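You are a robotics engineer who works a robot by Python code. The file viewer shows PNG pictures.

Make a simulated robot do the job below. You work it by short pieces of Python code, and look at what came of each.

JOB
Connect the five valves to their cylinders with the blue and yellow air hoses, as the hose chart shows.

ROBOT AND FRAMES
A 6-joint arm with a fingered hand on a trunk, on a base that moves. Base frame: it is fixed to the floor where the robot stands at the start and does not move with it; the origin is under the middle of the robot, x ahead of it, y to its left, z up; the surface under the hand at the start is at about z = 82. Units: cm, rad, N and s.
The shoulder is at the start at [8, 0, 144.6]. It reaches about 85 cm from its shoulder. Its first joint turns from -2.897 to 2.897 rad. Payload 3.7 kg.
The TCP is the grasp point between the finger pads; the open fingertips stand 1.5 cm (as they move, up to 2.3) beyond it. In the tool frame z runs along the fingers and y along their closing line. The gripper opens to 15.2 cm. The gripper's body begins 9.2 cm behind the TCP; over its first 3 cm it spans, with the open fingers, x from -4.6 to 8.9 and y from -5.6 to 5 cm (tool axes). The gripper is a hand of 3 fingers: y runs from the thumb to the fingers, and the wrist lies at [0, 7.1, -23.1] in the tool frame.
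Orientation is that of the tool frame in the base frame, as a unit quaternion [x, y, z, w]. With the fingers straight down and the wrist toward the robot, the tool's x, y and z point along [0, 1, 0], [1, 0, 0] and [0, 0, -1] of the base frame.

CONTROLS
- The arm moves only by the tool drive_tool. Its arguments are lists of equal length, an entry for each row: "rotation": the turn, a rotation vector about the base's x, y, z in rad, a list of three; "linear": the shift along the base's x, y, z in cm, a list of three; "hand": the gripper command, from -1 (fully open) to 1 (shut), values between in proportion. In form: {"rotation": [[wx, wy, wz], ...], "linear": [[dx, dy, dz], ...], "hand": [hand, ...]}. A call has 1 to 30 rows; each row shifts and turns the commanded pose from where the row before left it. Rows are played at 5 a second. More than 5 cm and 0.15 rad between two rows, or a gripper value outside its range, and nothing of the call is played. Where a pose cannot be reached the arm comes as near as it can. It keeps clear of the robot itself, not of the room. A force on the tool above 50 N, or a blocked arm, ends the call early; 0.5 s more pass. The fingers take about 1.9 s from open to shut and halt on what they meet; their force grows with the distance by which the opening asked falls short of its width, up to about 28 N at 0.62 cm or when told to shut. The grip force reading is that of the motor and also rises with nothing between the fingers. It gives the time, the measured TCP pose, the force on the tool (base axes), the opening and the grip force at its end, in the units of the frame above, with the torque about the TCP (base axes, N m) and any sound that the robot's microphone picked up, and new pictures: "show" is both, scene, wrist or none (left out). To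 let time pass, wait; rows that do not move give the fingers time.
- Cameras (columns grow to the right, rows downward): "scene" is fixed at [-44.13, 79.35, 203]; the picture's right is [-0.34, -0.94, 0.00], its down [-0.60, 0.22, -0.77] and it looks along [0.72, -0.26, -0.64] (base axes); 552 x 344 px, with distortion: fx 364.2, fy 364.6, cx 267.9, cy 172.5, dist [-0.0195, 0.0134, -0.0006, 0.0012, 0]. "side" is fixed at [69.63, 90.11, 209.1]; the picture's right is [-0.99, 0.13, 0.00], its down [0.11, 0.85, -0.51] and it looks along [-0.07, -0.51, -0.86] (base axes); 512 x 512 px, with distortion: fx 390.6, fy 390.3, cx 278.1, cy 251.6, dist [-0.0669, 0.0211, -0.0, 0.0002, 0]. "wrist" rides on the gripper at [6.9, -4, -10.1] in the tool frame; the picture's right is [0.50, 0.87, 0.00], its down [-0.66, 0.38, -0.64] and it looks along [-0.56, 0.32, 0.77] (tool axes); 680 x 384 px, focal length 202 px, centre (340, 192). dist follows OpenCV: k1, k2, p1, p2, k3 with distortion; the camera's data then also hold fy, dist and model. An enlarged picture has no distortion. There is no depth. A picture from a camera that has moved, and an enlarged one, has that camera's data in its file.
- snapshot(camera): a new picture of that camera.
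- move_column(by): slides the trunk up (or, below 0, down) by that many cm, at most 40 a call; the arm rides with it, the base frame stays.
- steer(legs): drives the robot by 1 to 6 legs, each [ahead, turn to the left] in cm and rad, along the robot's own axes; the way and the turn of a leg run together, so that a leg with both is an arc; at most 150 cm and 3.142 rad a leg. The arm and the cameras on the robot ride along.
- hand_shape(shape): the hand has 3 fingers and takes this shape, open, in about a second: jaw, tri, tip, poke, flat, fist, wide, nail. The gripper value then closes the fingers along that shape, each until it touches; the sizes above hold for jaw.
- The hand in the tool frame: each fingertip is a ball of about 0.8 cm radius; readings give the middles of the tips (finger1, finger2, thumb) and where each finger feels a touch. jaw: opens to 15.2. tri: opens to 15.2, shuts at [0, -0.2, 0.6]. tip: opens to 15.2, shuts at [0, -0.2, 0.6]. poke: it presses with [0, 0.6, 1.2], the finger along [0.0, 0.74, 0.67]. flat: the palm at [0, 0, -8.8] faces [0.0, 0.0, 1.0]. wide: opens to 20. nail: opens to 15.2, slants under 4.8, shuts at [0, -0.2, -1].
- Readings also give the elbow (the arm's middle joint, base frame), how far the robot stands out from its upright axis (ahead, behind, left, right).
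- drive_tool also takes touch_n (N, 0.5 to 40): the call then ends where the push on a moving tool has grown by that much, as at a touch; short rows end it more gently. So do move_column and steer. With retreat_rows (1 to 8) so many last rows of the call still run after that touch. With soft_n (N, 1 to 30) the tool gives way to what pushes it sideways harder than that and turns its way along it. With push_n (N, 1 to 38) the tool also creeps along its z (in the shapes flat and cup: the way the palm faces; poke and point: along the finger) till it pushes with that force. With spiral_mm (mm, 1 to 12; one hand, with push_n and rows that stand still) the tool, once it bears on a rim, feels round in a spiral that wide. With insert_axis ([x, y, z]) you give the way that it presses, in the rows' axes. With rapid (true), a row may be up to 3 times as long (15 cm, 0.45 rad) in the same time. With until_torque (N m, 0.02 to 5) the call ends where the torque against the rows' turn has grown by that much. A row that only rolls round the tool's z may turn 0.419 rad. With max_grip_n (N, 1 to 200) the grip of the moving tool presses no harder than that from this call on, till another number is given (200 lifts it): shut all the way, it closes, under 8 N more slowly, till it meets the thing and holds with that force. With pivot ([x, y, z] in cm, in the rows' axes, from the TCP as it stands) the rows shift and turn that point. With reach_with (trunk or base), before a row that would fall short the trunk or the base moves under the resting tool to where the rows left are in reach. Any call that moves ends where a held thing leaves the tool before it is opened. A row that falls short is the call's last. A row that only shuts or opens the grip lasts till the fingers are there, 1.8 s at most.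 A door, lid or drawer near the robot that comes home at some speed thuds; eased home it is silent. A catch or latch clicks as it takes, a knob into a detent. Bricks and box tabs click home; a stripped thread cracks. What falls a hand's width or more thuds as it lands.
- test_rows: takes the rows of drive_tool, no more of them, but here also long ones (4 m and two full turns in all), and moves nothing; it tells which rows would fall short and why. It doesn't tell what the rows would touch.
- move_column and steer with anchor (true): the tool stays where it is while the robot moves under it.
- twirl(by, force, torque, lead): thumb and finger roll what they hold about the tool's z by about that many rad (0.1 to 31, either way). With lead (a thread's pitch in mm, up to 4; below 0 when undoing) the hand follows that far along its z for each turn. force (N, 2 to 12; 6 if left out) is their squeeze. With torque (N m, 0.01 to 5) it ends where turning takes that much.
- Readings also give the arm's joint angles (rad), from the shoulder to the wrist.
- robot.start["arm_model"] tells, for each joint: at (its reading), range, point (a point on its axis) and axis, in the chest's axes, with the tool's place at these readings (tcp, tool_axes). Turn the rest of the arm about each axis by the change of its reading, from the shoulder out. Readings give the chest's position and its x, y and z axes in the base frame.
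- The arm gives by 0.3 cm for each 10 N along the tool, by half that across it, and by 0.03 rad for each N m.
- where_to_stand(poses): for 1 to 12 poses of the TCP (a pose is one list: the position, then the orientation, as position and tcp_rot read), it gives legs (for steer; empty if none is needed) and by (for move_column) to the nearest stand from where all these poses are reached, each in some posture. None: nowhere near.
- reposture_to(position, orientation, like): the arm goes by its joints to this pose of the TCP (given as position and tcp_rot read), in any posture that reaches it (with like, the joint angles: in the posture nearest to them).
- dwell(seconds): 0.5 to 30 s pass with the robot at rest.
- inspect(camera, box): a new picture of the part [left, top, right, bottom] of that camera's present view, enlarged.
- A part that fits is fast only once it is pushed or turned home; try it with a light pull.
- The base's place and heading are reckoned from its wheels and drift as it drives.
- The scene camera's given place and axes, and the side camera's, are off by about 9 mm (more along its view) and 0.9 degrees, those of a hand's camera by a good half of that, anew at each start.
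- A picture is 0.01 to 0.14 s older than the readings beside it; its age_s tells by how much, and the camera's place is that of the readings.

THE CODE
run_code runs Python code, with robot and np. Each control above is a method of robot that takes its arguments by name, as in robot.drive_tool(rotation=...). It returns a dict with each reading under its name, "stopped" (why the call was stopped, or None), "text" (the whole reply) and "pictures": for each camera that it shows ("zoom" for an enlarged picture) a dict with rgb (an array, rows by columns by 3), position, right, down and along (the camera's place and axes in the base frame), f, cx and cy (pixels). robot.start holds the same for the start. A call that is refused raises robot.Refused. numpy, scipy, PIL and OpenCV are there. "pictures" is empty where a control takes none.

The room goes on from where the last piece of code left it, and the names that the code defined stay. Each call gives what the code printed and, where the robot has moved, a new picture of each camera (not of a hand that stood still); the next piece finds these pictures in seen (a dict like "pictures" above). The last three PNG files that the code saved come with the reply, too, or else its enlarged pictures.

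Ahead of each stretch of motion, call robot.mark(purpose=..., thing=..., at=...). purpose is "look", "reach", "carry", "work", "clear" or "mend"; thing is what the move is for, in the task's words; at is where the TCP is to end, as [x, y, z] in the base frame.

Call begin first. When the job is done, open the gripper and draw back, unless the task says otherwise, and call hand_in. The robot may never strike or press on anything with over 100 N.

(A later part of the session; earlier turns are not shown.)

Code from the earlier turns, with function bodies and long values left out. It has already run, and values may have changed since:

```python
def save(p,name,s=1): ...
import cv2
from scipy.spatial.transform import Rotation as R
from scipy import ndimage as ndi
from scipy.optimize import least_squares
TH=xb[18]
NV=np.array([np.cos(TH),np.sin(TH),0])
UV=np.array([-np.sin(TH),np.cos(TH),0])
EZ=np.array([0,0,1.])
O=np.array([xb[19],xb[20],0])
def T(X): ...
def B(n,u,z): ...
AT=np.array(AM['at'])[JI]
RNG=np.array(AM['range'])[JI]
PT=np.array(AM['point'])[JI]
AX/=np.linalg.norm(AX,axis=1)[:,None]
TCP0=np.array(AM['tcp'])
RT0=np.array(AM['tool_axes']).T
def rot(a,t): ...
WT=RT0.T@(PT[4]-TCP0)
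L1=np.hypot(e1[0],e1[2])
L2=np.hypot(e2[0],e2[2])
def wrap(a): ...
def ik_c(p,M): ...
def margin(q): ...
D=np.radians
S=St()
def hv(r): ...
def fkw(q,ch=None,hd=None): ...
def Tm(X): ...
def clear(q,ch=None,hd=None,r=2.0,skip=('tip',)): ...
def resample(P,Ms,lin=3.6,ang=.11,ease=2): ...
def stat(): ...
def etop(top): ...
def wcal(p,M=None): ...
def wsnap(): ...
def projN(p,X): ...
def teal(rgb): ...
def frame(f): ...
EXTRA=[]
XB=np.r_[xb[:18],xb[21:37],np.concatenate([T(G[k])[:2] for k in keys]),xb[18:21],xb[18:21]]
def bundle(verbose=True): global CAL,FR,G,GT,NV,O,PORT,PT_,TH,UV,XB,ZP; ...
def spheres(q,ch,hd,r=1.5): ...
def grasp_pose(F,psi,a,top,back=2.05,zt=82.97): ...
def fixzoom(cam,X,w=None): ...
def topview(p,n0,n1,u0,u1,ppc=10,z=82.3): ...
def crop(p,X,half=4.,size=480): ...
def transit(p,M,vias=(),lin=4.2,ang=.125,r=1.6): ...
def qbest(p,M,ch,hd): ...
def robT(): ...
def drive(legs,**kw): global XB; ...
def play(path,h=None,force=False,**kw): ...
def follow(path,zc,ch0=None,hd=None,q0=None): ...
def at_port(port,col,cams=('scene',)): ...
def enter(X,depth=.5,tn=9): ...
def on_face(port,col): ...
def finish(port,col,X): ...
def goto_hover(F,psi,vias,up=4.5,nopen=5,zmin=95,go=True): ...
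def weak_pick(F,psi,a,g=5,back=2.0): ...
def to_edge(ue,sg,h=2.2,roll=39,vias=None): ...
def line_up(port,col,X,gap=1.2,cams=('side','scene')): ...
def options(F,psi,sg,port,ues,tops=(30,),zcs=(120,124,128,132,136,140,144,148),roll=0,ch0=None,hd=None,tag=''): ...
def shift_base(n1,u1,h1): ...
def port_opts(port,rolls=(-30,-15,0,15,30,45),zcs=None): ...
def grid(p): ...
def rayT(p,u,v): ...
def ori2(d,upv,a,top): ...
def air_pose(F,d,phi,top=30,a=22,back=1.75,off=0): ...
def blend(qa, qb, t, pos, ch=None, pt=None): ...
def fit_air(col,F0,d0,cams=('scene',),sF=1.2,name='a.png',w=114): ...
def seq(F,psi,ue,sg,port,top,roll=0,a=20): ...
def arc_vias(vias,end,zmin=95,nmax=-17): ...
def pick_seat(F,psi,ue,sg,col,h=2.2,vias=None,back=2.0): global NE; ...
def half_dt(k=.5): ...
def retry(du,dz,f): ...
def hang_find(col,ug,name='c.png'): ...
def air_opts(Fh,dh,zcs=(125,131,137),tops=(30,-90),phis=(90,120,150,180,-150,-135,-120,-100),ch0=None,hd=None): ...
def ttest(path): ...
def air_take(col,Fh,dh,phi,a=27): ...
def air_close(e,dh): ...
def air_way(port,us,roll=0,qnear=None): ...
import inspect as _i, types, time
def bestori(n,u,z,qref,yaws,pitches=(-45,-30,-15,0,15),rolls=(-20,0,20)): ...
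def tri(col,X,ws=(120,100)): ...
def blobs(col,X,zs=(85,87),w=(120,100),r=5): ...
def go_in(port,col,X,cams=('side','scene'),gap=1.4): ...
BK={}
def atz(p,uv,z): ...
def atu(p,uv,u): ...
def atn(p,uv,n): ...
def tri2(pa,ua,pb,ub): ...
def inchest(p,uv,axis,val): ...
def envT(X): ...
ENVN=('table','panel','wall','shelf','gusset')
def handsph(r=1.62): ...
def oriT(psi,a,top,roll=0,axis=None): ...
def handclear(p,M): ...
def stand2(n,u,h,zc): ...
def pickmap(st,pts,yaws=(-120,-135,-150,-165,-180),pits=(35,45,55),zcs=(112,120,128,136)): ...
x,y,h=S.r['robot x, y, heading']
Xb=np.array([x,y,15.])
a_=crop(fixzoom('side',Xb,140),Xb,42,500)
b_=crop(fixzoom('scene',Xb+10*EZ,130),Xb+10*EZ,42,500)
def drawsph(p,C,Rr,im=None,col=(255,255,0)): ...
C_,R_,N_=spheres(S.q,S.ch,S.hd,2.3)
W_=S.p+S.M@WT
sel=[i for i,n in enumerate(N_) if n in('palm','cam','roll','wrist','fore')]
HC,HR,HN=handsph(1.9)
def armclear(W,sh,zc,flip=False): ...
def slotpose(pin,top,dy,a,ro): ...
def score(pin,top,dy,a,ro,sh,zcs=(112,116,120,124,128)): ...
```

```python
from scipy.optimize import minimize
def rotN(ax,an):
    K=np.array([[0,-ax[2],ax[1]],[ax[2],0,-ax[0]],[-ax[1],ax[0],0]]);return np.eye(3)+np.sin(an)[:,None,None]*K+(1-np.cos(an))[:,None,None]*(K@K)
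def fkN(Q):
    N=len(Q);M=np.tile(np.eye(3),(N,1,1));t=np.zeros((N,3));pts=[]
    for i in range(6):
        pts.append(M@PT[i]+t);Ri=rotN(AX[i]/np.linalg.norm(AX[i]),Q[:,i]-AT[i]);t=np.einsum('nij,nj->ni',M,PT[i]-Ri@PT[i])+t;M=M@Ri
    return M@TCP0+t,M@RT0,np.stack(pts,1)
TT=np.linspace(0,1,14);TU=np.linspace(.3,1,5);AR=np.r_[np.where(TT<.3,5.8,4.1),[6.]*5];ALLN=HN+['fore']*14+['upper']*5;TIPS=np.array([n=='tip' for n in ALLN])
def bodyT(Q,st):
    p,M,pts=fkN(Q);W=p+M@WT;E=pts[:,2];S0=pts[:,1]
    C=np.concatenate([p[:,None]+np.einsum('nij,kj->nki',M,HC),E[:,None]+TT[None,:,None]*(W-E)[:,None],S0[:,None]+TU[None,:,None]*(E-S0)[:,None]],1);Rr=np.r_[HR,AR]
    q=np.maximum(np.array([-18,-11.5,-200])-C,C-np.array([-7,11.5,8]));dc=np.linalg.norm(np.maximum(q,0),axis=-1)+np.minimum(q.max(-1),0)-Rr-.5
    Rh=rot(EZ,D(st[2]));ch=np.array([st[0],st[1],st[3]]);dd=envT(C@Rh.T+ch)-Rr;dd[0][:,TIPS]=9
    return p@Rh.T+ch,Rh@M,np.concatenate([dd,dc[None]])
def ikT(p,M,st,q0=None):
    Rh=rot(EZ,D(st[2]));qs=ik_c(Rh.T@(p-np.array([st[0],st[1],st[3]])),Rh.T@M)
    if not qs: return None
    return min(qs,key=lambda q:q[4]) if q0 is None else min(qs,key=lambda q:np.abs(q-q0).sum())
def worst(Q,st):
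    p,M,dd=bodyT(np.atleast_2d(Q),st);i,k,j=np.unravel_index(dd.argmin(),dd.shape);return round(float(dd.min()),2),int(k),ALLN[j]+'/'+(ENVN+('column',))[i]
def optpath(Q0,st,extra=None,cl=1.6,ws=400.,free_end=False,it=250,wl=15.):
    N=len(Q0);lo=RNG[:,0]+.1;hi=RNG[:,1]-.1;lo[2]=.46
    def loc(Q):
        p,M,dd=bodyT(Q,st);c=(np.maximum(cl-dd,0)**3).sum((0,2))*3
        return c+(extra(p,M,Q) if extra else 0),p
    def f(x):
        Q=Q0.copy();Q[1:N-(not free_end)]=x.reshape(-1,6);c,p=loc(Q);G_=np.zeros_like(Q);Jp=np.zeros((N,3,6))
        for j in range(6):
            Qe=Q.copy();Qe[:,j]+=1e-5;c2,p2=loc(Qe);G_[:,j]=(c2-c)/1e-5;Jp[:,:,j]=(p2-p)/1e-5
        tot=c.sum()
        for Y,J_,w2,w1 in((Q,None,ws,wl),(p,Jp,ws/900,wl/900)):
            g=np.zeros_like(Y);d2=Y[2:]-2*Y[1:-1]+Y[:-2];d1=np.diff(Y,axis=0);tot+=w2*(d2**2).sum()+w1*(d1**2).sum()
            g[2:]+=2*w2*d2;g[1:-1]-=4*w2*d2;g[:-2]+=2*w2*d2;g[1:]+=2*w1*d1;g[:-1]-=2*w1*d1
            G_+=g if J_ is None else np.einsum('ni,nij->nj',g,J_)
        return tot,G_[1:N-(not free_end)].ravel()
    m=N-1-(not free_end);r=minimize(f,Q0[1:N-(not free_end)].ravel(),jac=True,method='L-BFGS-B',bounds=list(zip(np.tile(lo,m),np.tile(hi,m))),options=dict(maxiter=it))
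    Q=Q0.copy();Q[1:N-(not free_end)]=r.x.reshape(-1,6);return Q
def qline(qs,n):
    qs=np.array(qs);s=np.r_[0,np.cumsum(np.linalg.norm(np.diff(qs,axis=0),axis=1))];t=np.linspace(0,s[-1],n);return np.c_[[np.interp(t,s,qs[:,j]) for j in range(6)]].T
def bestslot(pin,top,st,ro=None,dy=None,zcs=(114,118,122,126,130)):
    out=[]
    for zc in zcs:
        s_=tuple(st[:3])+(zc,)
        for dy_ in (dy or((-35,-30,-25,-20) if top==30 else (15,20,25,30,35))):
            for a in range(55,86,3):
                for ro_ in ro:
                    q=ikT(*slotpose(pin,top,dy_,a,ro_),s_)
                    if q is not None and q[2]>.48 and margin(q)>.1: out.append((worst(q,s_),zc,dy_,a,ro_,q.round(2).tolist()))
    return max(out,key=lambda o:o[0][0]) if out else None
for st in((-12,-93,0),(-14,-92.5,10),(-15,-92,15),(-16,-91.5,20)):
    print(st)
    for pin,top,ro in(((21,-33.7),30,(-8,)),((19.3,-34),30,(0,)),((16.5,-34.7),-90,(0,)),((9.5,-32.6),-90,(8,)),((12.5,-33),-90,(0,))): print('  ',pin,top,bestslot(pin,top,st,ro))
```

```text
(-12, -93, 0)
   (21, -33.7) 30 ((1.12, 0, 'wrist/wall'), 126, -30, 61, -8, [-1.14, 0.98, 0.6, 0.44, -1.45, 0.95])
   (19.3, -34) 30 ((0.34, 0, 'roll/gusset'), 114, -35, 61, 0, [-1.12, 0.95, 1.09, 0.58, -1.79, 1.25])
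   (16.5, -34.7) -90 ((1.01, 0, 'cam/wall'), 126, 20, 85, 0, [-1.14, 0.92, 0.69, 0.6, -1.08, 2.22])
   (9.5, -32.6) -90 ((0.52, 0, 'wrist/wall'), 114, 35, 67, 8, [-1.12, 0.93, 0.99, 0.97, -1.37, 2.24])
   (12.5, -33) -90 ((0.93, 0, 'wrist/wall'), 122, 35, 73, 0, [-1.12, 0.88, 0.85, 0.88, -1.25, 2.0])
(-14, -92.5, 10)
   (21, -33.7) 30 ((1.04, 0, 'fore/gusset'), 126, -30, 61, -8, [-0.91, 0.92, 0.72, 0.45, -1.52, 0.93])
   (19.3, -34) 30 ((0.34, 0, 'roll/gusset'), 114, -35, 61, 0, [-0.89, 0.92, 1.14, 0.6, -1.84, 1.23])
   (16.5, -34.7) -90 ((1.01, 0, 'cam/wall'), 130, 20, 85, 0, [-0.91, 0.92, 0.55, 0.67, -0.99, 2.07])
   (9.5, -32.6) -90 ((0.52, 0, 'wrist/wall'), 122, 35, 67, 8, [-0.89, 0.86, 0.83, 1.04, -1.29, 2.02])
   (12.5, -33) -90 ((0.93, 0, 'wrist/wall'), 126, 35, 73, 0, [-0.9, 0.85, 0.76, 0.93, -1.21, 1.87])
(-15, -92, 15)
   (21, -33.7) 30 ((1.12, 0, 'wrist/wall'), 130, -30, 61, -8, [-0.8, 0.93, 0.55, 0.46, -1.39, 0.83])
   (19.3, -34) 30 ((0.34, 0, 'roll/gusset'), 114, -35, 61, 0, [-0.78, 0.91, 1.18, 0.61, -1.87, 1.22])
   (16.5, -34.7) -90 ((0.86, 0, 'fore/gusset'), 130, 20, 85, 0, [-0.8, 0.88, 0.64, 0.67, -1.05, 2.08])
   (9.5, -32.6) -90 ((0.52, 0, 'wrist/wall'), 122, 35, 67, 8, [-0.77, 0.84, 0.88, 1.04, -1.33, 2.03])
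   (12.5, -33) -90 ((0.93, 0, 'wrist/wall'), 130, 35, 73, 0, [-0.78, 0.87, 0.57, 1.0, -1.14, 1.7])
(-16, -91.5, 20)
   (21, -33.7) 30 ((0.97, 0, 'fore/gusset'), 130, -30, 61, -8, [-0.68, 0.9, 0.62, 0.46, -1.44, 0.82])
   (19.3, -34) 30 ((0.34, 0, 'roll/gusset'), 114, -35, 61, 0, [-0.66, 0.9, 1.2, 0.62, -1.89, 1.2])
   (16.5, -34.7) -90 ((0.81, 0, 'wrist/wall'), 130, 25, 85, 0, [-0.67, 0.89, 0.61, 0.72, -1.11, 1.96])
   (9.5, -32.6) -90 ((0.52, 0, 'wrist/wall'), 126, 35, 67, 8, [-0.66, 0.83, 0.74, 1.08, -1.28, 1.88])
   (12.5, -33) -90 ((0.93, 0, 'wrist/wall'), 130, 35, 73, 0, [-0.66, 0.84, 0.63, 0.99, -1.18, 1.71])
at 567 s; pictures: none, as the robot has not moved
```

```python
ST=(-15.5,-92.3,17,126)
def pinT(p,M,top): return p+M@(-.85*etop(top)+[0,0,.6])
def carry_cost(top,zw=.02,head=None):
    e=etop(top);lat=np.cross(e,[0,0,1.])
    def ex(p,M,Q):
        pin=p+M@(-.85*e+[0,0,.6]);l=M@lat;z=M[:,:,2]
        c=zw*(pin[:,2]-84)**2+8*l[:,2]**2+np.maximum(83.6-pin[:,2],0)**2*3+20*np.maximum((M@e)[:,2]*-1+.08,0)**2
        return c
    return ex
def showp(Q,st,top=30,k=2):
    p,M,dd=bodyT(Q,st);e=etop(top);lat=np.cross(e,[0,0,1.])
    for i in list(range(0,len(Q)-1,k))+[len(Q)-1]:
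        l=M[i]@lat;z=M[i][:,2];up=M[i]@e;hd=np.degrees(np.arctan2(l[1],l[0]))+90;w=worst(Q[i],st)
        print(i,pinT(p[i],M[i],top).round(1),'head %.0f pitch %.0f roll %.0f'%(wrap(D(hd))*180/np.pi,np.degrees(np.arctan2(-z[2],up[2])),np.degrees(np.arcsin(l[2]))),Q[i].round(2),w[0],w[2])
print(bestslot((21,-33.7),30,ST,(-8,),zcs=(126,)),bestslot((19.3,-34),30,ST,(-3,0),zcs=(126,)),bestslot((18.5,-34),30,ST,(0,),zcs=(126,)),sep='\n')
pt_,Mt_=slotpose((-4,-67),30,-35,55,0);qt=ikT(pt_+[0,0,19],Mt_,ST);print('travel',qt,worst(qt,ST))
ph_,Mh_=slotpose((21,-33.7),30,-30,61,-8);qh=ikT(ph_+[0,0,2.6],Mh_,ST);print('hover',qh,worst(qh,ST))
pm_,Mm_=slotpose((19,-46),30,-15,55,0);qm=ikT(pm_+[0,0,17],Mm_,ST)
t0=time.time();Qin=optpath(qline([qt,qm,qh],25),ST);print(time.time()-t0,worst(Qin,ST));showp(Qin,ST)
```

```text
((0.8, 0, 'fore/gusset'), 126, -30, 61, -8, [-0.76, 0.91, 0.74, 0.45, -1.55, 0.9])
((0.78, 0, 'fore/gusset'), 126, -35, 64, -3, [-0.75, 0.89, 0.77, 0.53, -1.56, 1.02])
((0.83, 0, 'roll/gusset'), 126, -35, 64, 0, [-0.74, 0.87, 0.81, 0.58, -1.57, 1.02])
travel [-1.    0.57  3.08  1.76 -2.65  3.08] (9.0, 0, 'tip/table')
hover [-0.76  0.91  0.84  0.45 -1.64  0.95] (1.12, 0, 'wrist/wall')
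3.501448631286621 (1.04, 11, 'tip/panel')
0 [ -4.  -67.  101.8] head -125 pitch 55 roll 0 [-1.    0.57  3.08  1.76 -2.65  3.08] 9.0 tip/table
2 [-23.  -53.6 118. ] head -145 pitch 131 roll 49 [-1.02  0.62  2.15  1.78 -1.46  2.75] 2.26 wrist/panel
4 [-25.6 -47.1 129.6] head 176 pitch 169 roll 65 [-1.12  0.69  2.    1.86 -1.02  2.49] 2.33 wrist/panel
6 [-18.7 -48.2 136.5] head 98 pitch -128 roll 87 [-0.95  0.78  2.15  1.89 -0.98  2.27] 2.25 wrist/panel
8 [ -8.3 -51.1 139.8] head -43 pitch -14 roll 63 [-0.62  0.89  2.36  1.84 -1.09  2.08] 4.45 finger/panel
10 [  1.3 -52.  141.2] head -74 pitch -12 roll 39 [-0.38  1.02  2.45  1.67 -1.3   1.93] 1.79 tip/panel
12 [ 10.  -50.6 140.3] head -98 pitch -9 roll 25 [-0.33  1.07  2.46  1.42 -1.56  1.79] 1.05 tip/panel
14 [ 17.8 -46.5 135.1] head -116 pitch -0 roll 21 [-0.42  1.    2.33  1.12 -1.76  1.62] 3.0 cam/panel
16 [ 21.1 -41.8 126.3] head -124 pitch 13 roll 15 [-0.52  0.92  2.15  0.92 -1.86  1.48] 1.95 tip/wall
18 [ 21.3 -36.7 116.1] head -127 pitch 27 roll 11 [-0.62  0.86  1.9   0.78 -1.85  1.36] 1.71 tip/wall
20 [ 21.1 -33.  105.5] head -127 pitch 41 roll 5 [-0.7   0.86  1.55  0.66 -1.83  1.25] 1.76 finger/wall
22 [ 20.9 -32.3  94.9] head -126 pitch 53 roll -1 [-0.74  0.88  1.19  0.55 -1.75  1.13] 1.56 wrist/wall
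24 [ 21.  -33.7  85.7] head -120 pitch 61 roll -8 [-0.76  0.91  0.84  0.45 -1.64  0.95] 1.12 wrist/wall
at 567 s; pictures: none, as the robot has not moved
```

```python
def showp(Q,st,top=30,k=2):
    p,M,dd=bodyT(Q,st);e=etop(top);lat=np.cross(e,[0,0,1.])
    for i in list(range(0,len(Q)-1,k))+[len(Q)-1]:
        l=M[i]@lat;z=M[i][:,2];up=M[i]@e;hd=np.degrees(np.arctan2(l[1],l[0]))-90;w=worst(Q[i],st)
        print(i,pinT(p[i],M[i],top).round(1),'head %.0f pitch %.0f roll %.0f'%(wrap(D(hd))*180/np.pi,np.degrees(np.arctan2(-z[2],up[2])),np.degrees(np.arcsin(l[2]))),Q[i].round(2),w[0],w[2])
def sp(n,u,z,top,head,a,ro=0):
    p,M=slotpose((n,u),top,head-90,a,ro);return p+[0,0,z-82.85],M
for top in(30,-90):
  for (n,u,z) in((18,-52,97),(15,-57,90),(5,-58,85),(-5,-58,85),(-15,-58,84),(-25,-58,84),(-34,-59,83)):
    s='%d %s: '%(top,(n,u,z))
    for head in(20,50,80):
        ok=[]
        for a in range(35,86,5):
            q=ikT(*sp(n,u,z,top,head,a),ST)
            if q is not None and margin(q)>.08 and worst(q,ST)[0]>.8: ok.append(a)
        s+='| head %d: %s '%(head,'%d-%d'%(ok[0],ok[-1]) if ok else '--')
    q=ikT(*sp(n,u,z,top,50,60),ST);print(s,q.round(2),worst(q,ST))
```

```text
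30 (18, -52, 97): | head 20: -- | head 50: -- | head 80: --  [-0.54  0.56  2.04  0.85 -2.3   1.52] (0.63, 0, 'cam/gusset')
30 (15, -57, 90): | head 20: 50-50 | head 50: 35-40 | head 80: --  [-0.5   0.29  2.19  0.79 -2.23  1.38] (1.9, 0, 'cam/panel')
30 (5, -58, 85): | head 20: 35-60 | head 50: 40-55 | head 80: --  [-0.76  0.01  2.33  0.63 -2.01  1.44] (4.38, 0, 'finger/table')
30 (-5, -58, 85): | head 20: 35-80 | head 50: 45-60 | head 80: 40-45  [-1.17 -0.07  2.43  0.44 -1.88  1.71] (4.38, 0, 'finger/table')
30 (-15, -58, 84): | head 20: 35-85 | head 50: 35-75 | head 80: 45-55  [-1.61 -0.06  2.37  0.2  -1.73  2.01] (3.38, 0, 'finger/table')
30 (-25, -58, 84): | head 20: 55-85 | head 50: 45-85 | head 80: 35-65  [-1.95  0.07  2.21  0.01 -1.68  2.26] (3.38, 0, 'finger/table')
30 (-34, -59, 83): | head 20: -- | head 50: 70-85 | head 80: 50-85  [-2.18  0.21  1.98 -0.12 -1.6   2.45] (-0.19, 0, 'fore/column')
-90 (18, -52, 97): | head 20: 35-70 | head 50: 35-35 | head 80: --  [-0.74  0.26  2.33 -0.15 -1.37 -3.06] (0.15, 0, 'cam/wall')
-90 (15, -57, 90): | head 20: 35-85 | head 50: 40-45 | head 80: 35-60  [-0.74 -0.05  2.39 -0.17 -1.13 -3.01] (3.15, 0, 'cam/wall')
-90 (5, -58, 85): | head 20: 35-85 | head 50: 60-85 | head 80: 55-75  [-1.18 -0.26  2.37 -0.66 -1.05 -2.54] (2.59, 0, 'upper/shelf')
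-90 (-5, -58, 85): | head 20: 35-75 | head 50: 35-85 | head 80: --  [-1.69 -0.21  2.32 -1.03 -1.39 -2.25] (4.38, 0, 'finger/table')
-90 (-15, -58, 84): | head 20: -- | head 50: 45-85 | head 80: 55-85  [-2.04 -0.06  2.13 -1.22 -1.65 -2.08] (3.38, 0, 'finger/table')
-90 (-25, -58, 84): | head 20: -- | head 50: 75-80 | head 80: 65-85  [-2.26  0.16  1.87 -1.3  -1.82 -1.98] (-0.6, 0, 'fore/column')
-90 (-34, -59, 83): | head 20: -- | head 50: -- | head 80: --  [-2.4   0.36  1.54 -1.3  -1.91 -1.81] (-4.57, 0, 'fore/column')
at 567 s; pictures: none, as the robot has not moved
```

```python
ST=(-15.5,-92.3,17,128)
print(bestslot((21,-33.7),30,ST,(-8,),zcs=(128,)),bestslot((19.6,-34),30,ST,(-3,),zcs=(128,)),bestslot((19,-34),30,ST,(0,),zcs=(128,)),sep='\n')
def carry_cost(top,zw=.02,hw=6):
    e=etop(top);lat=np.cross(e,[0,0,1.])
    def ex(p,M,Q):
        pin=p+M@(-.85*e+[0,0,.6]);l=M@lat;hd=np.arctan2(l[:,1],l[:,0])-np.pi/2;want=np.interp(pin[:,0],[-30,-15,5,17],D(np.array([50,35,35,65.])))
        c=zw*(pin[:,2]-84)**2+25*l[:,2]**2+np.maximum(83.8-pin[:,2],0)**2*3+hw*(hd-want)**2+.3*np.maximum(-59-pin[:,1],0)**2
        return c
    return ex
qg=ikT(*sp(19,-34,83.8,30,57,63),ST);qd=ikT(*sp(-31,-57.5,83.8,30,55,72),ST);print(qg,worst(qg,ST),qd,worst(qd,ST))
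qs_=[qg,ikT(*sp(19,-36,97,30,57,45),ST),ikT(*sp(19,-48,100,30,50,35),ST),ikT(*sp(15,-57,88,30,40,40),ST),ikT(*sp(-5,-57,84,30,35,55),ST),qd]
Qc=optpath(qline(qs_,41),ST,extra=carry_cost(30),ws=250.,it=500,wl=5);print(worst(Qc,ST));showp(Qc,ST)
```

```text
((0.99, 0, 'fore/gusset'), 128, -30, 61, -8, [-0.76, 0.93, 0.63, 0.45, -1.47, 0.86])
((0.87, 0, 'wrist/wall'), 128, -35, 64, -3, [-0.75, 0.92, 0.65, 0.53, -1.48, 0.96])
((0.47, 0, 'wrist/wall'), 128, -35, 64, 0, [-0.74, 0.89, 0.69, 0.59, -1.49, 0.96])
[-0.73  0.87  0.76  0.59 -1.54  0.94] (0.39, 0, 'wrist/wall') [-1.92  0.19  2.01  0.24 -1.65  2.29] (3.72, 0, 'finger/table')
(0.39, 0, 'wrist/wall')
0 [ 19.  -34.   83.8] head 57 pitch 63 roll 0 [-0.73  0.87  0.76  0.59 -1.54  0.94] 0.39 wrist/wall
2 [ 18.2 -33.1  85.5] head 60 pitch 62 roll -1 [-0.75  0.88  0.8   0.57 -1.58  0.94] 1.33 fore/gusset
4 [ 18.1 -33.1  86.6] head 60 pitch 62 roll -1 [-0.76  0.88  0.86  0.57 -1.62  0.96] 1.47 fore/gusset
6 [ 18.6 -33.   88.9] head 59 pitch 60 roll -2 [-0.75  0.86  0.98  0.56 -1.67  1.01] 1.54 palm/gusset
8 [ 20.1 -33.4  93.8] head 56 pitch 55 roll -1 [-0.73  0.82  1.2   0.58 -1.74  1.1 ] 1.41 palm/gusset
10 [ 21.3 -36.4  99.3] head 54 pitch 48 roll 3 [-0.66  0.74  1.54  0.65 -1.84  1.18] 1.04 palm/gusset
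12 [ 21.7 -43.  100.8] head 53 pitch 41 roll 6 [-0.55  0.56  1.89  0.77 -1.9   1.19] 0.64 finger/gusset
14 [ 20.1 -50.2  94.7] head 51 pitch 42 roll 5 [-0.46  0.31  2.08  0.78 -1.91  1.12] 2.48 cam/gusset
16 [ 16.  -54.9  88.5] head 51 pitch 47 roll 3 [-0.47  0.11  2.15  0.72 -1.9   1.07] 2.24 cam/panel
18 [ 12.5 -57.7  85.1] head 51 pitch 51 roll 1 [-0.52 -0.01  2.2   0.66 -1.88  1.08] 3.59 cam/panel
20 [ 10.2 -58.9  83.9] head 48 pitch 53 roll 0 [-0.59 -0.08  2.25  0.6  -1.83  1.16] 2.93 finger/table
22 [  8.4 -59.   83.8] head 44 pitch 54 roll -0 [-0.68 -0.11  2.28  0.54 -1.77  1.28] 2.83 finger/table
24 [  6.4 -58.7  83.9] head 40 pitch 55 roll -0 [-0.79 -0.12  2.3   0.47 -1.73  1.44] 2.98 finger/table
26 [  3.8 -58.   83.9] head 37 pitch 57 roll 0 [-0.92 -0.11  2.31  0.4  -1.7   1.6 ] 3.14 finger/table
28 [  0.4 -57.2  83.9] head 35 pitch 59 roll 0 [-1.06 -0.09  2.3   0.34 -1.69  1.76] 3.26 finger/table
30 [ -3.6 -56.4  83.9] head 34 pitch 62 roll 0 [-1.21 -0.06  2.28  0.29 -1.68  1.91] 3.35 finger/table
32 [ -8.2 -55.7  83.9] head 35 pitch 64 roll 0 [-1.35 -0.02  2.25  0.25 -1.68  2.05] 3.46 finger/table
34 [-13.4 -55.4  83.9] head 37 pitch 67 roll 0 [-1.49  0.03  2.21  0.24 -1.68  2.16] 3.58 finger/table
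36 [-19.1 -55.5  83.8] head 41 pitch 69 roll 0 [-1.64  0.08  2.15  0.23 -1.67  2.24] 3.65 finger/table
38 [-25.  -56.2  83.8] head 48 pitch 71 roll 0 [-1.78  0.13  2.09  0.23 -1.66  2.28] 3.68 finger/table
40 [-31.  -57.5  83.8] head 55 pitch 72 roll 0 [-1.92  0.19  2.01  0.24 -1.65  2.29] 3.72 finger/table
at 567 s; pictures: none, as the robot has not moved
```

```python
qt=ikT(*sp(2,-59,88,30,38,52),ST);print(qt,worst(qt,ST))
pt_,Mt_,_=fkw(qt);print(T(pt_))
rv=[(S.cp-3*NV+2.5*EZ,S.cM),(S.cp-9*NV+8*EZ,S.cM)]
path,o=transit(pt_,Mt_,vias=rv);print(Tm(path[0])[::2].round(0).tolist(),ttest(path),follow(path,S.ch[2],q0=S.q)[0][:2])
def legs_round(n0,u0,h0,n1,u1,h1,c=(-40.8,-60.4)):
    c=np.array(c);Rr=abs((np.array([n1,u1])-c)@np.array([np.sin(D(h1)),-np.cos(D(h1))]));v=c-[n0,u0];d=np.linalg.norm(v)
    a=np.arctan2(v[1],v[0])-np.arcsin(Rr/d);L=np.sqrt(d*d-Rr*Rr);turn=D(h1)-a;L2_=(np.array([n1,u1])-c)@np.array([np.cos(D(h1)),np.sin(D(h1))])
    return [[0,wrap(a-D(h0))],[L,0],[Rr*turn,turn],[L2_,0]],Rr
legs,Rr_=legs_round(*robT(),*ST[:3]);print(np.round(legs,3),Rr_)
```

```text
[-1.03 -0.14  2.48  0.32 -1.76  1.66] (6.58, 0, 'finger/panel')
[-46.    24.79  98.18]
rows 16 joint margin 0.09 max step 0.18 clear (4.2, 'finger', 'valves', 0) end q [-1.03 -0.14  2.48  0.32 -1.76  1.66]
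  low 93.4 n max -3.7
[[-4.0, 0.0, 93.0], [-9.0, 0.0, 98.0], [-14.0, 3.0, 102.0], [-19.0, 10.0, 102.0], [-24.0, 16.0, 102.0], [-31.0, 20.0, 101.0], [-38.0, 23.0, 100.0], [-45.0, 25.0, 98.0]] every row is in reach (0.09, 0.18)
[[ 0.   -2.14]
 [43.25  0.  ]
 [81.99  2.16]
 [14.87  0.  ]] 37.90312584470607
at 567 s; pictures: scene, wrist, side
```

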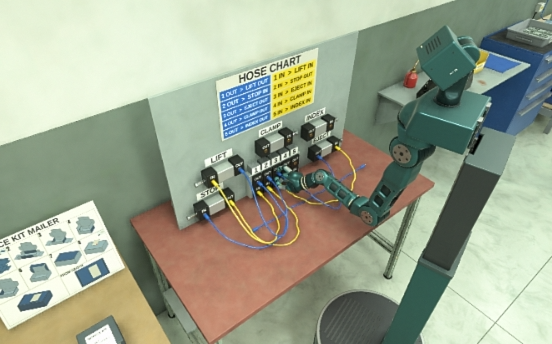

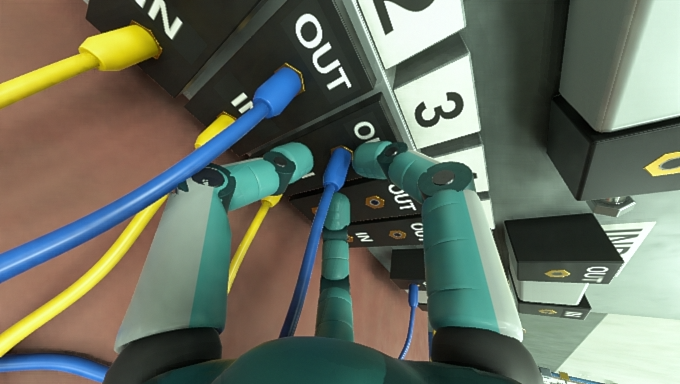

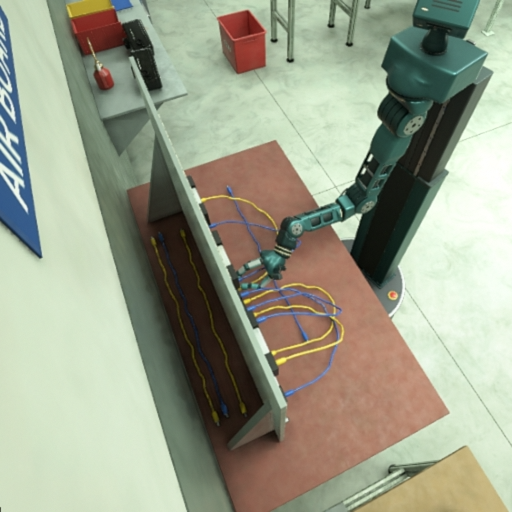

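```python
rv=[(S.cp-3*NV+2.2*EZ-.3*UV,S.cM),(S.cp-9*NV+8*EZ-1.5*UV,S.cM)]
path,o=transit(pt_,Mt_,vias=rv);n=len(path[0])
robot.mark(purpose='clear',thing='blue hose plug in valve 3 OUT',at=pt_.tolist())
play(path,[S.h]*6+[hv(2.1)]*(n-6));stat()
S.thing='yellow hose behind the panel'
robot.mark(purpose='reach',thing=S.thing,at=B(21,-33.7,83.5).tolist())
legs,Rr_=legs_round(*robT(),*ST[:3]);r=drive(legs[:3]);print(r['text'])
```

```text
rows 16 joint margin 0.09 max step 0.18 clear (4.2, 'finger', 'valves', 0) end q [-1.03 -0.14  2.48  0.32 -1.76  1.66]
  low 93.3 n max -3.8
T [-45.95  24.59  98.13] err [ 0.11 -0.18 -0.05] 0.006 F [-0.5  -0.57  0.4 ] q [-1.02 -0.15  2.48  0.32 -1.76  1.65] zc 137.18 tips r [2.2  2.05 2.15] z [0.6  0.62 0.59] grip 0.1 
robot [-29.2 -98.5  12.7]
time: 583.6
position: [89.71, -34.98, 98.18]
tcp_rot: [0.717, 0.618, 0.317, -0.062]
force: [0.1, 0.5, -0.2]
torque: [0.02, 0.01, 0.0]
grip_width: 2.57
finger_force: 0.0
shape: tip
fingertips: [[1.93, 1.06, 0.6], [-1.76, 1.06, 0.62], [-0.05, -2.15, 0.59]]
joint angles: [-1.014, -0.148, 0.0, 2.482, 0.325, -1.759, 1.653]
elbow: [86.76, -69.08, 103.04]
trunk travel left (down, up): [-73.3, 10.7]
robot x, y, heading: [80.35, -71.54, 0.536]
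stands out: [30.6, 26.8, 34.4, 30.4]
chest position: [80.17, -71.68, 137.29]
chest axes: [[0.8592, 0.5116, -0.0005], [-0.5116, 0.8592, -0.0001], [0.0003, 0.0003, 1.0]]
cut short: leg 3
at 584 s; pictures: scene, wrist, side
```

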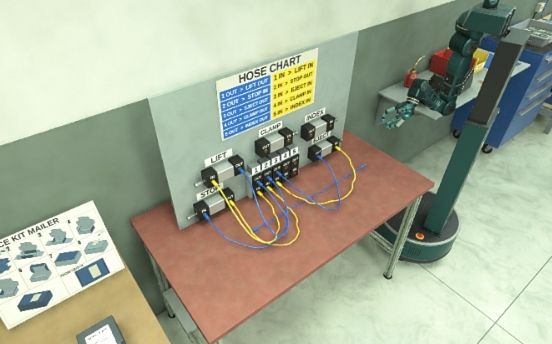

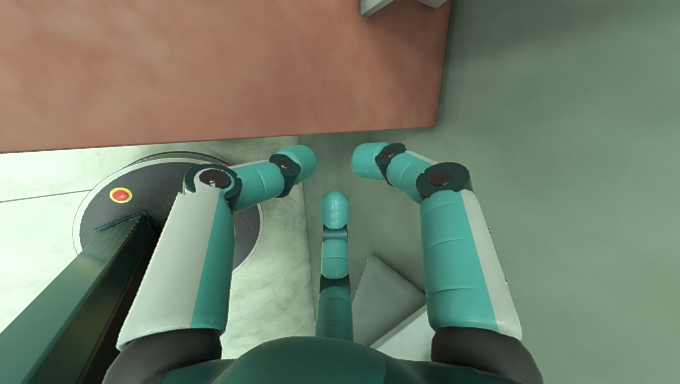

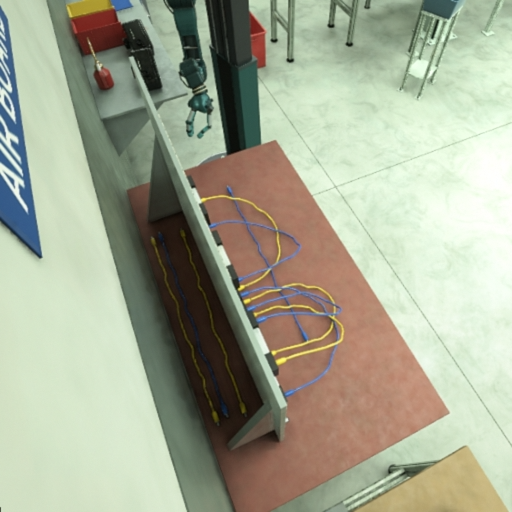

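```python
S.wp=wsnap();b_=wcal(S.wp);tw=topview(b_,-30,30,-72,-40,20,z=81.96)
ps_=fixzoom('side',B(0,-56,82),200);ts=topview(ps_,-30,30,-72,-40,20,z=81.96)
def gridT(tv,n1,u1,ppc,st=5):
    tv=tv.copy()
    for u in range(int(np.floor(u1/st))*st,int(u1-tv.shape[1]/ppc),-st): x=int((u1-u)*ppc);cv2.line(tv,(x,0),(x,8),(255,255,255),1);cv2.putText(tv,str(u),(x-12,22),0,.45,(255,255,255),1)
    for n in range(int(np.floor(n1/st))*st,int(n1-tv.shape[0]/ppc),-st): y=int((n1-n)*ppc);cv2.line(tv,(0,y),(8,y),(255,255,255),1);cv2.putText(tv,str(n),(10,y+5),0,.45,(255,255,255),1)
    return tv
save(np.hstack([gridT(tw,30,-40,20),gridT(ts,30,-40,20)]),'a.png')
def right_edge(p,n0,n1):
    ppc=20;tv=topview(p,n0,n1,-68,-62,ppc,z=81.96).astype(float);sig=ndi.gaussian_filter1d((tv[...,0]-tv[...,1])/(tv.sum(2)+1)*300,1,axis=1);g_=-np.gradient(sig,axis=1);tl=ndi.binary_dilation(teal(tv.astype(np.uint8))|(tv.sum(2)<20),iterations=4);pts=[]
    for r_ in range(0,tv.shape[0],3):
        j=g_[r_,12:-12].argmax()+12
        if sig[r_,j-9]>12 and sig[r_,j+9]<5 and not tl[r_,j-10:j+10].any(): w=g_[r_,j-5:j+6].clip(0);pts.append((n1-r_/ppc,-62-(j+(w*np.arange(-5,6)).sum()/w.sum())/ppc))
    pts=np.array(pts);x=least_squares(lambda x:(pts[:,1]-x[0]-x[1]*pts[:,0])/.04,[np.median(pts[:,1]),0],loss='cauchy').x;print('right edge u %.2f at n=0, slope %.4f'%tuple(x),len(pts),pts[:,0].min().round(1),pts[:,0].max().round(1));return x
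ew=right_edge(b_,-25,23);es=right_edge(fixzoom('side',B(-18,-64,82),150),-43,0);es2=right_edge(fixzoom('side',B(18,-64,82),86),12,24)
```

```text
right edge u -64.86 at n=0, slope -0.0234 306 -24.8 23.0
right edge u -64.71 at n=0, slope 0.0009 183 -42.9 -0.9
right edge u -64.82 at n=0, slope 0.0042 64 14.6 24.0
at 584 s; pictures: a.png
```

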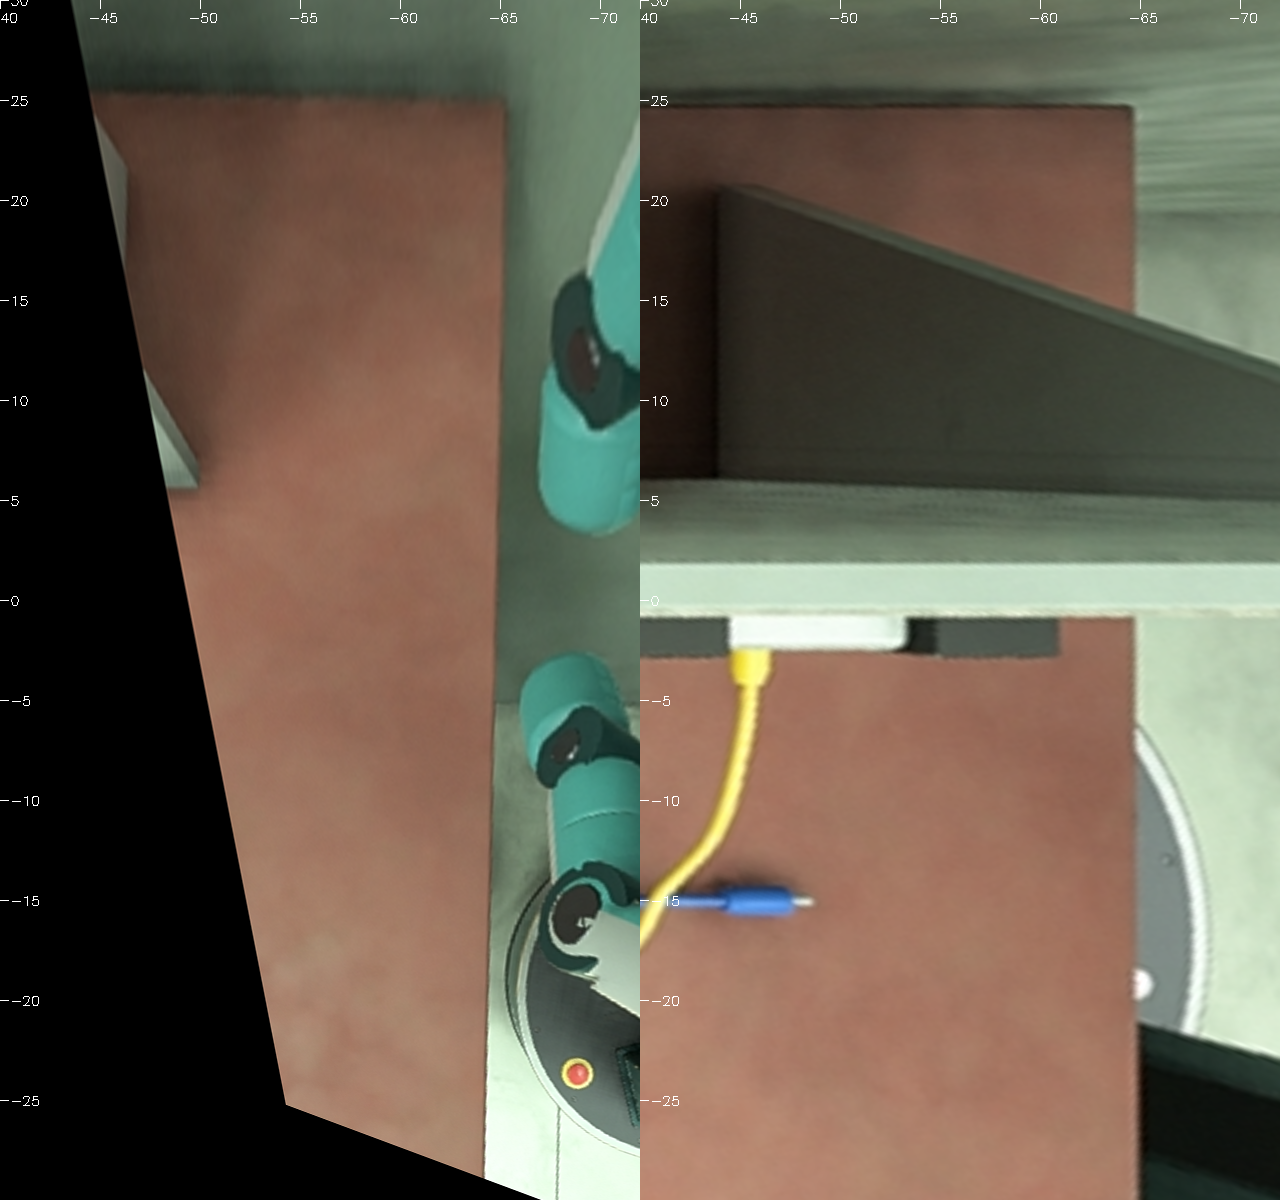

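```python
def back_edge(p,u0,u1):
    ppc=20;tv=topview(p,22,28,u0,u1,ppc,z=81.96).astype(float);sig=ndi.gaussian_filter1d((tv[...,0]-tv[...,1])/(tv.sum(2)+1)*300,1,axis=0);g_=np.gradient(sig,axis=0);tl=ndi.binary_dilation(teal(tv.astype(np.uint8))|(tv.sum(2)<20),iterations=4);pts=[]
    for c in range(0,tv.shape[1],3):
        j=g_[12:-12,c].argmax()+12
        if sig[j+9,c]>12 and sig[j-9,c]<5 and not tl[j-10:j+10,c].any(): w=g_[j-5:j+6,c].clip(0);pts.append((u1-c/ppc,28-(j+(w*np.arange(-5,6)).sum()/w.sum())/ppc))
    pts=np.array(pts);x=least_squares(lambda x:(pts[:,1]-x[0]-x[1]*(pts[:,0]+55))/.04,[np.median(pts[:,1]),0],loss='cauchy').x;print('back edge n %.2f at u=-55, slope %.4f'%tuple(x),len(pts),pts[:,0].min().round(1),pts[:,0].max().round(1));return x
bw=back_edge(b_,-63,-46);bs=back_edge(fixzoom('side',B(22,-45,82),86),-63,-25)
PIN={}
def pinres(x):
    fr=x[62:].reshape(-1,3);return [v for k,f in PIN.items() for v in (fr[k]-f)/[.0005,.03,.03]]
if pinres not in EXTRA: EXTRA.append(pinres)
def reframe(dth,Xobs,Xtrue):
    global XB
    th=TH+dth;nv,uv,_=frame([th,0,0]);o=B(Xobs[0],Xobs[1],0)-Xtrue[0]*nv-Xtrue[1]*uv;PIN[S.st]=np.array([th,o[0],o[1]]);XB[62+3*S.st:65+3*S.st]=PIN[S.st];bundle(False);print('robot',np.round(robT(),2))
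def corner(e,b):
    n=25.
    for _ in range(3): u=e[0]+e[1]*n;n=b[0]+b[1]*(u+55)
    return n,u
CORN=corner(es,bs);print('side corner',CORN,'wrist corner',corner(ew,bw))
reframe(np.arctan(ew[1]-es[1]),corner(ew,bw),CORN)
b_=wcal(S.wp);right_edge(b_,-25,23);back_edge(b_,-63,-46)
# cross-check: fingertips in the side camera
p_=fixzoom('side',S.p,86);C_,R_,N_=spheres(S.q,S.ch,S.hd,2.1);W_=S.p+S.M@WT
save(drawsph(p_,list(S.p+S.tips@S.M.T)+[W_],[.8]*3+[4.3]),'a.png',2)
```

```text
back edge n 25.31 at u=-55, slope 0.0254 114 -63.0 -46.0
back edge n 24.78 at u=-55, slope -0.0000 254 -63.0 -25.0
side corner (np.float64(24.776751705544516), np.float64(-64.68920544871563)) wrist corner (np.float64(25.045683300331635), np.float64(-65.44282330255665))
robot [-28.65 -99.06  14.12]
right edge u -64.71 at n=0, slope 0.0006 308 -24.8 23.0
back edge n 24.78 at u=-55, slope 0.0048 114 -63.0 -46.0
at 584 s; pictures: a.png
```

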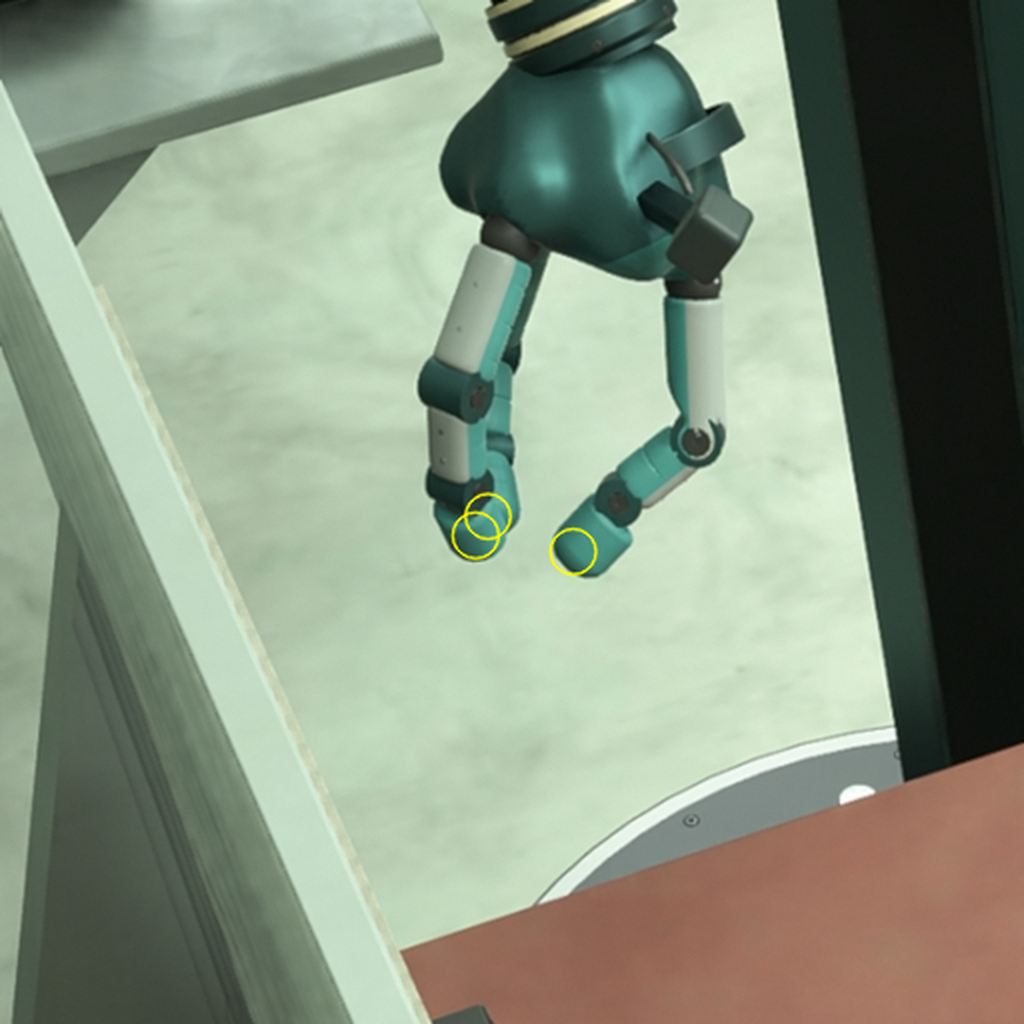

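```python
n0,u0,h0=robT();ch_=np.degrees(np.arctan2(ST[1]-u0,ST[0]-n0));d_=np.hypot(ST[0]-n0,ST[1]-u0);hs=2*ch_-ST[2];tn=D(ST[2]-hs);legs=[[0,D(hs-h0)],[d_*(tn/2)/np.sin(tn/2),tn]];print(legs)
r=drive(legs);print([l for l in r['text'].split('\n') if 'cut' in l or 'bump' in l],T(S.p))
S.wp=wsnap();b_=wcal(S.wp);ew=right_edge(b_,-15,23);bw=back_edge(b_,-63,-46);print(corner(ew,bw))
X_=B(-17,-104,89);save(np.hstack([crop(fixzoom('side',X_,86),X_,18,500),crop(fixzoom('scene',X_,92),X_,18,500)]),'a.png')
```

```text
[[0, np.float64(0.40701172004629194)], [np.float64(14.866096582196974), np.float64(-0.3567336653945641)]]
robot [-15.6 -92.1  17.4]
[] [  1.8  -58.73  98.27]
right edge u -64.91 at n=0, slope -0.0014 101 -9.4 20.6
back edge n 25.34 at u=-55, slope 0.0098 78 -57.6 -46.0
(np.float64(25.239662618693657), np.float64(-64.94335634244719))
at 587 s; pictures: scene, wrist, side, a.png
```

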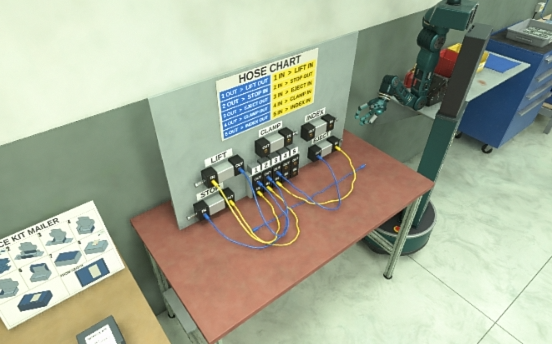

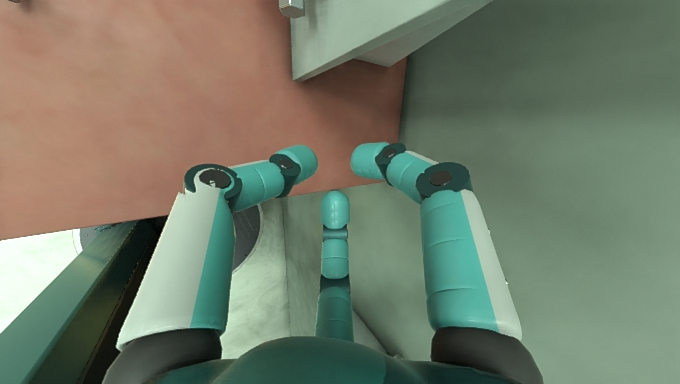

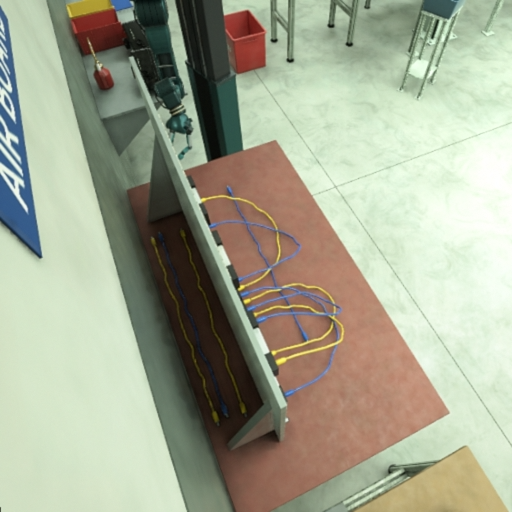

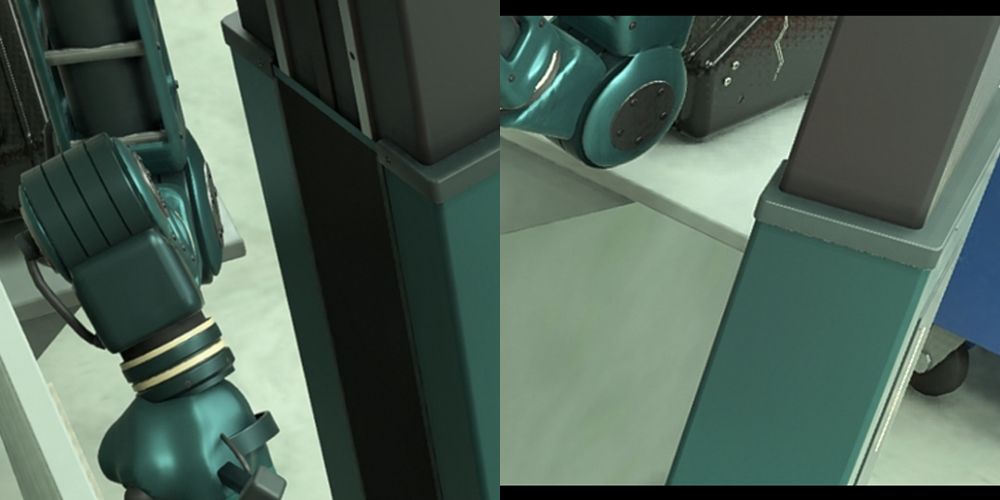

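```python
c_=corner(ew,bw);reframe(0.003,c_,(CORN[0]*.6+c_[0]*.4,CORN[1]*.6+c_[1]*.4))
def stNow(zc=None):
    t=T(S.ch);return (t[0],t[1],np.degrees(wrap(S.hd-TH)),S.ch[2] if zc is None else zc)
RT=lambda: np.c_[NV,UV,EZ]
def toB(p,M): return B(*p),RT()@M
def toT(p,M): return T(p),RT().T@M
def pathQ(Q,st,end=None,**k):
    t=np.linspace(0,1,len(Q));from scipy.interpolate import CubicSpline
    Qd=CubicSpline(t,Q)(np.linspace(0,1,160));p,M,_=bodyT(Qd,st);P=O+p@RT().T;Ms=RT()@M;t=np.linspace(0,1,160)
    P=P+np.outer(1-t,S.cp-P[0]);Ms=R.from_rotvec(np.outer(1-t,R.from_matrix(S.cM@Ms[0].T).as_rotvec())).as_matrix()@Ms
    return resample(P,Ms,**k)
def worstP(path,st=None):
    st=stNow() if st is None else st;q=S.q;Q=[]
    for p,M in zip(*path):
        q=ikT(*toT(p,M),st,q)
        if q is None: return 'far'
        Q.append(q)
    Q=np.array(Q);return worst(Q,st),'margin %.2f elbow %.2f'%(min(margin(q) for q in Q),Q[:,2].min()),len(Q)
st=stNow();st128=stNow(128);print(st)
Fy=BK['yA'][0];
ph_,Mh_=sp(21,-33.7,85.9,30,60,61,-8);qh=ikT(ph_,Mh_,st128);print(qh,worst(qh,st128),worst(qh,st))
qs_=[S.q,ikT(*sp(15,-56,100,30,45,40),st),ikT(*sp(19.5,-46,104,30,52,40),st),qh]
Qin=optpath(qline(qs_,25),st,cl=2.4,extra=lambda p,M,Q:.004*(p[:,2]-95)**2);showp(Qin,st)
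path=pathQ(Qin,st,lin=2.2,ang=.08);print(worstP(path),ttest(path))
```

```text
robot [-15.95 -91.86  17.27]
(np.float64(-16.27205926163762), np.float64(-91.730615943005), np.float64(17.271249601091295), np.float64(137.22))
[-0.73  0.9   0.8   0.45 -1.6   0.91] (1.12, 0, 'wrist/wall') (1.12, 0, 'wrist/wall')
0 [  1.2 -58.6  97.2] head 38 pitch 52 roll 0 [-1.01 -0.15  2.48  0.32 -1.76  1.65] 6.32 finger/panel
2 [  5.5 -59.   96.7] head 35 pitch 53 roll 0 [-0.83 -0.11  2.44  0.41 -1.79  1.57] 5.2 cam/panel
4 [  9.7 -59.   97. ] head 33 pitch 53 roll 1 [-0.66 -0.06  2.38  0.5  -1.83  1.49] 2.67 cam/panel
6 [ 13.6 -58.1  98.1] head 34 pitch 52 roll 3 [-0.54  0.03  2.32  0.58 -1.86  1.41] 2.22 cam/panel
8 [ 16.8 -55.6 100.3] head 37 pitch 49 roll 4 [-0.49  0.14  2.25  0.64 -1.89  1.34] 2.55 cam/panel
10 [ 19.2 -51.8 103.3] head 42 pitch 45 roll 4 [-0.48  0.27  2.15  0.68 -1.9   1.27] 3.18 cam/gusset
12 [ 20.6 -47.2 106.3] head 47 pitch 42 roll 4 [-0.51  0.41  2.03  0.71 -1.9   1.22] 2.15 finger/gusset
14 [ 20.7 -42.3 107.6] head 51 pitch 43 roll 4 [-0.57  0.53  1.86  0.7  -1.87  1.18] 2.1 finger/gusset
16 [ 20.5 -38.3 106.4] head 53 pitch 46 roll 3 [-0.63  0.63  1.65  0.66 -1.83  1.15] 2.29 finger/wall
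18 [ 20.3 -35.5 104. ] head 54 pitch 50 roll 1 [-0.68  0.71  1.43  0.61 -1.78  1.11] 2.18 palm/gusset
20 [ 19.7 -33.8 100.9] head 56 pitch 54 roll -3 [-0.72  0.78  1.22  0.54 -1.72  1.05] 2.37 palm/gusset
22 [ 19.6 -33.1  97.8] head 58 pitch 58 roll -6 [-0.75  0.84  1.01  0.49 -1.66  0.99] 2.6 wrist/wall
24 [ 21.  -33.7  95.3] head 60 pitch 61 roll -8 [-0.73  0.9   0.8   0.45 -1.6   0.91] 1.12 wrist/wall
((1.12, 25, 'wrist/wall'), 'margin 0.08 elbow 0.80', 26) every row is in reach
at 587 s; pictures: scene, wrist, side
```

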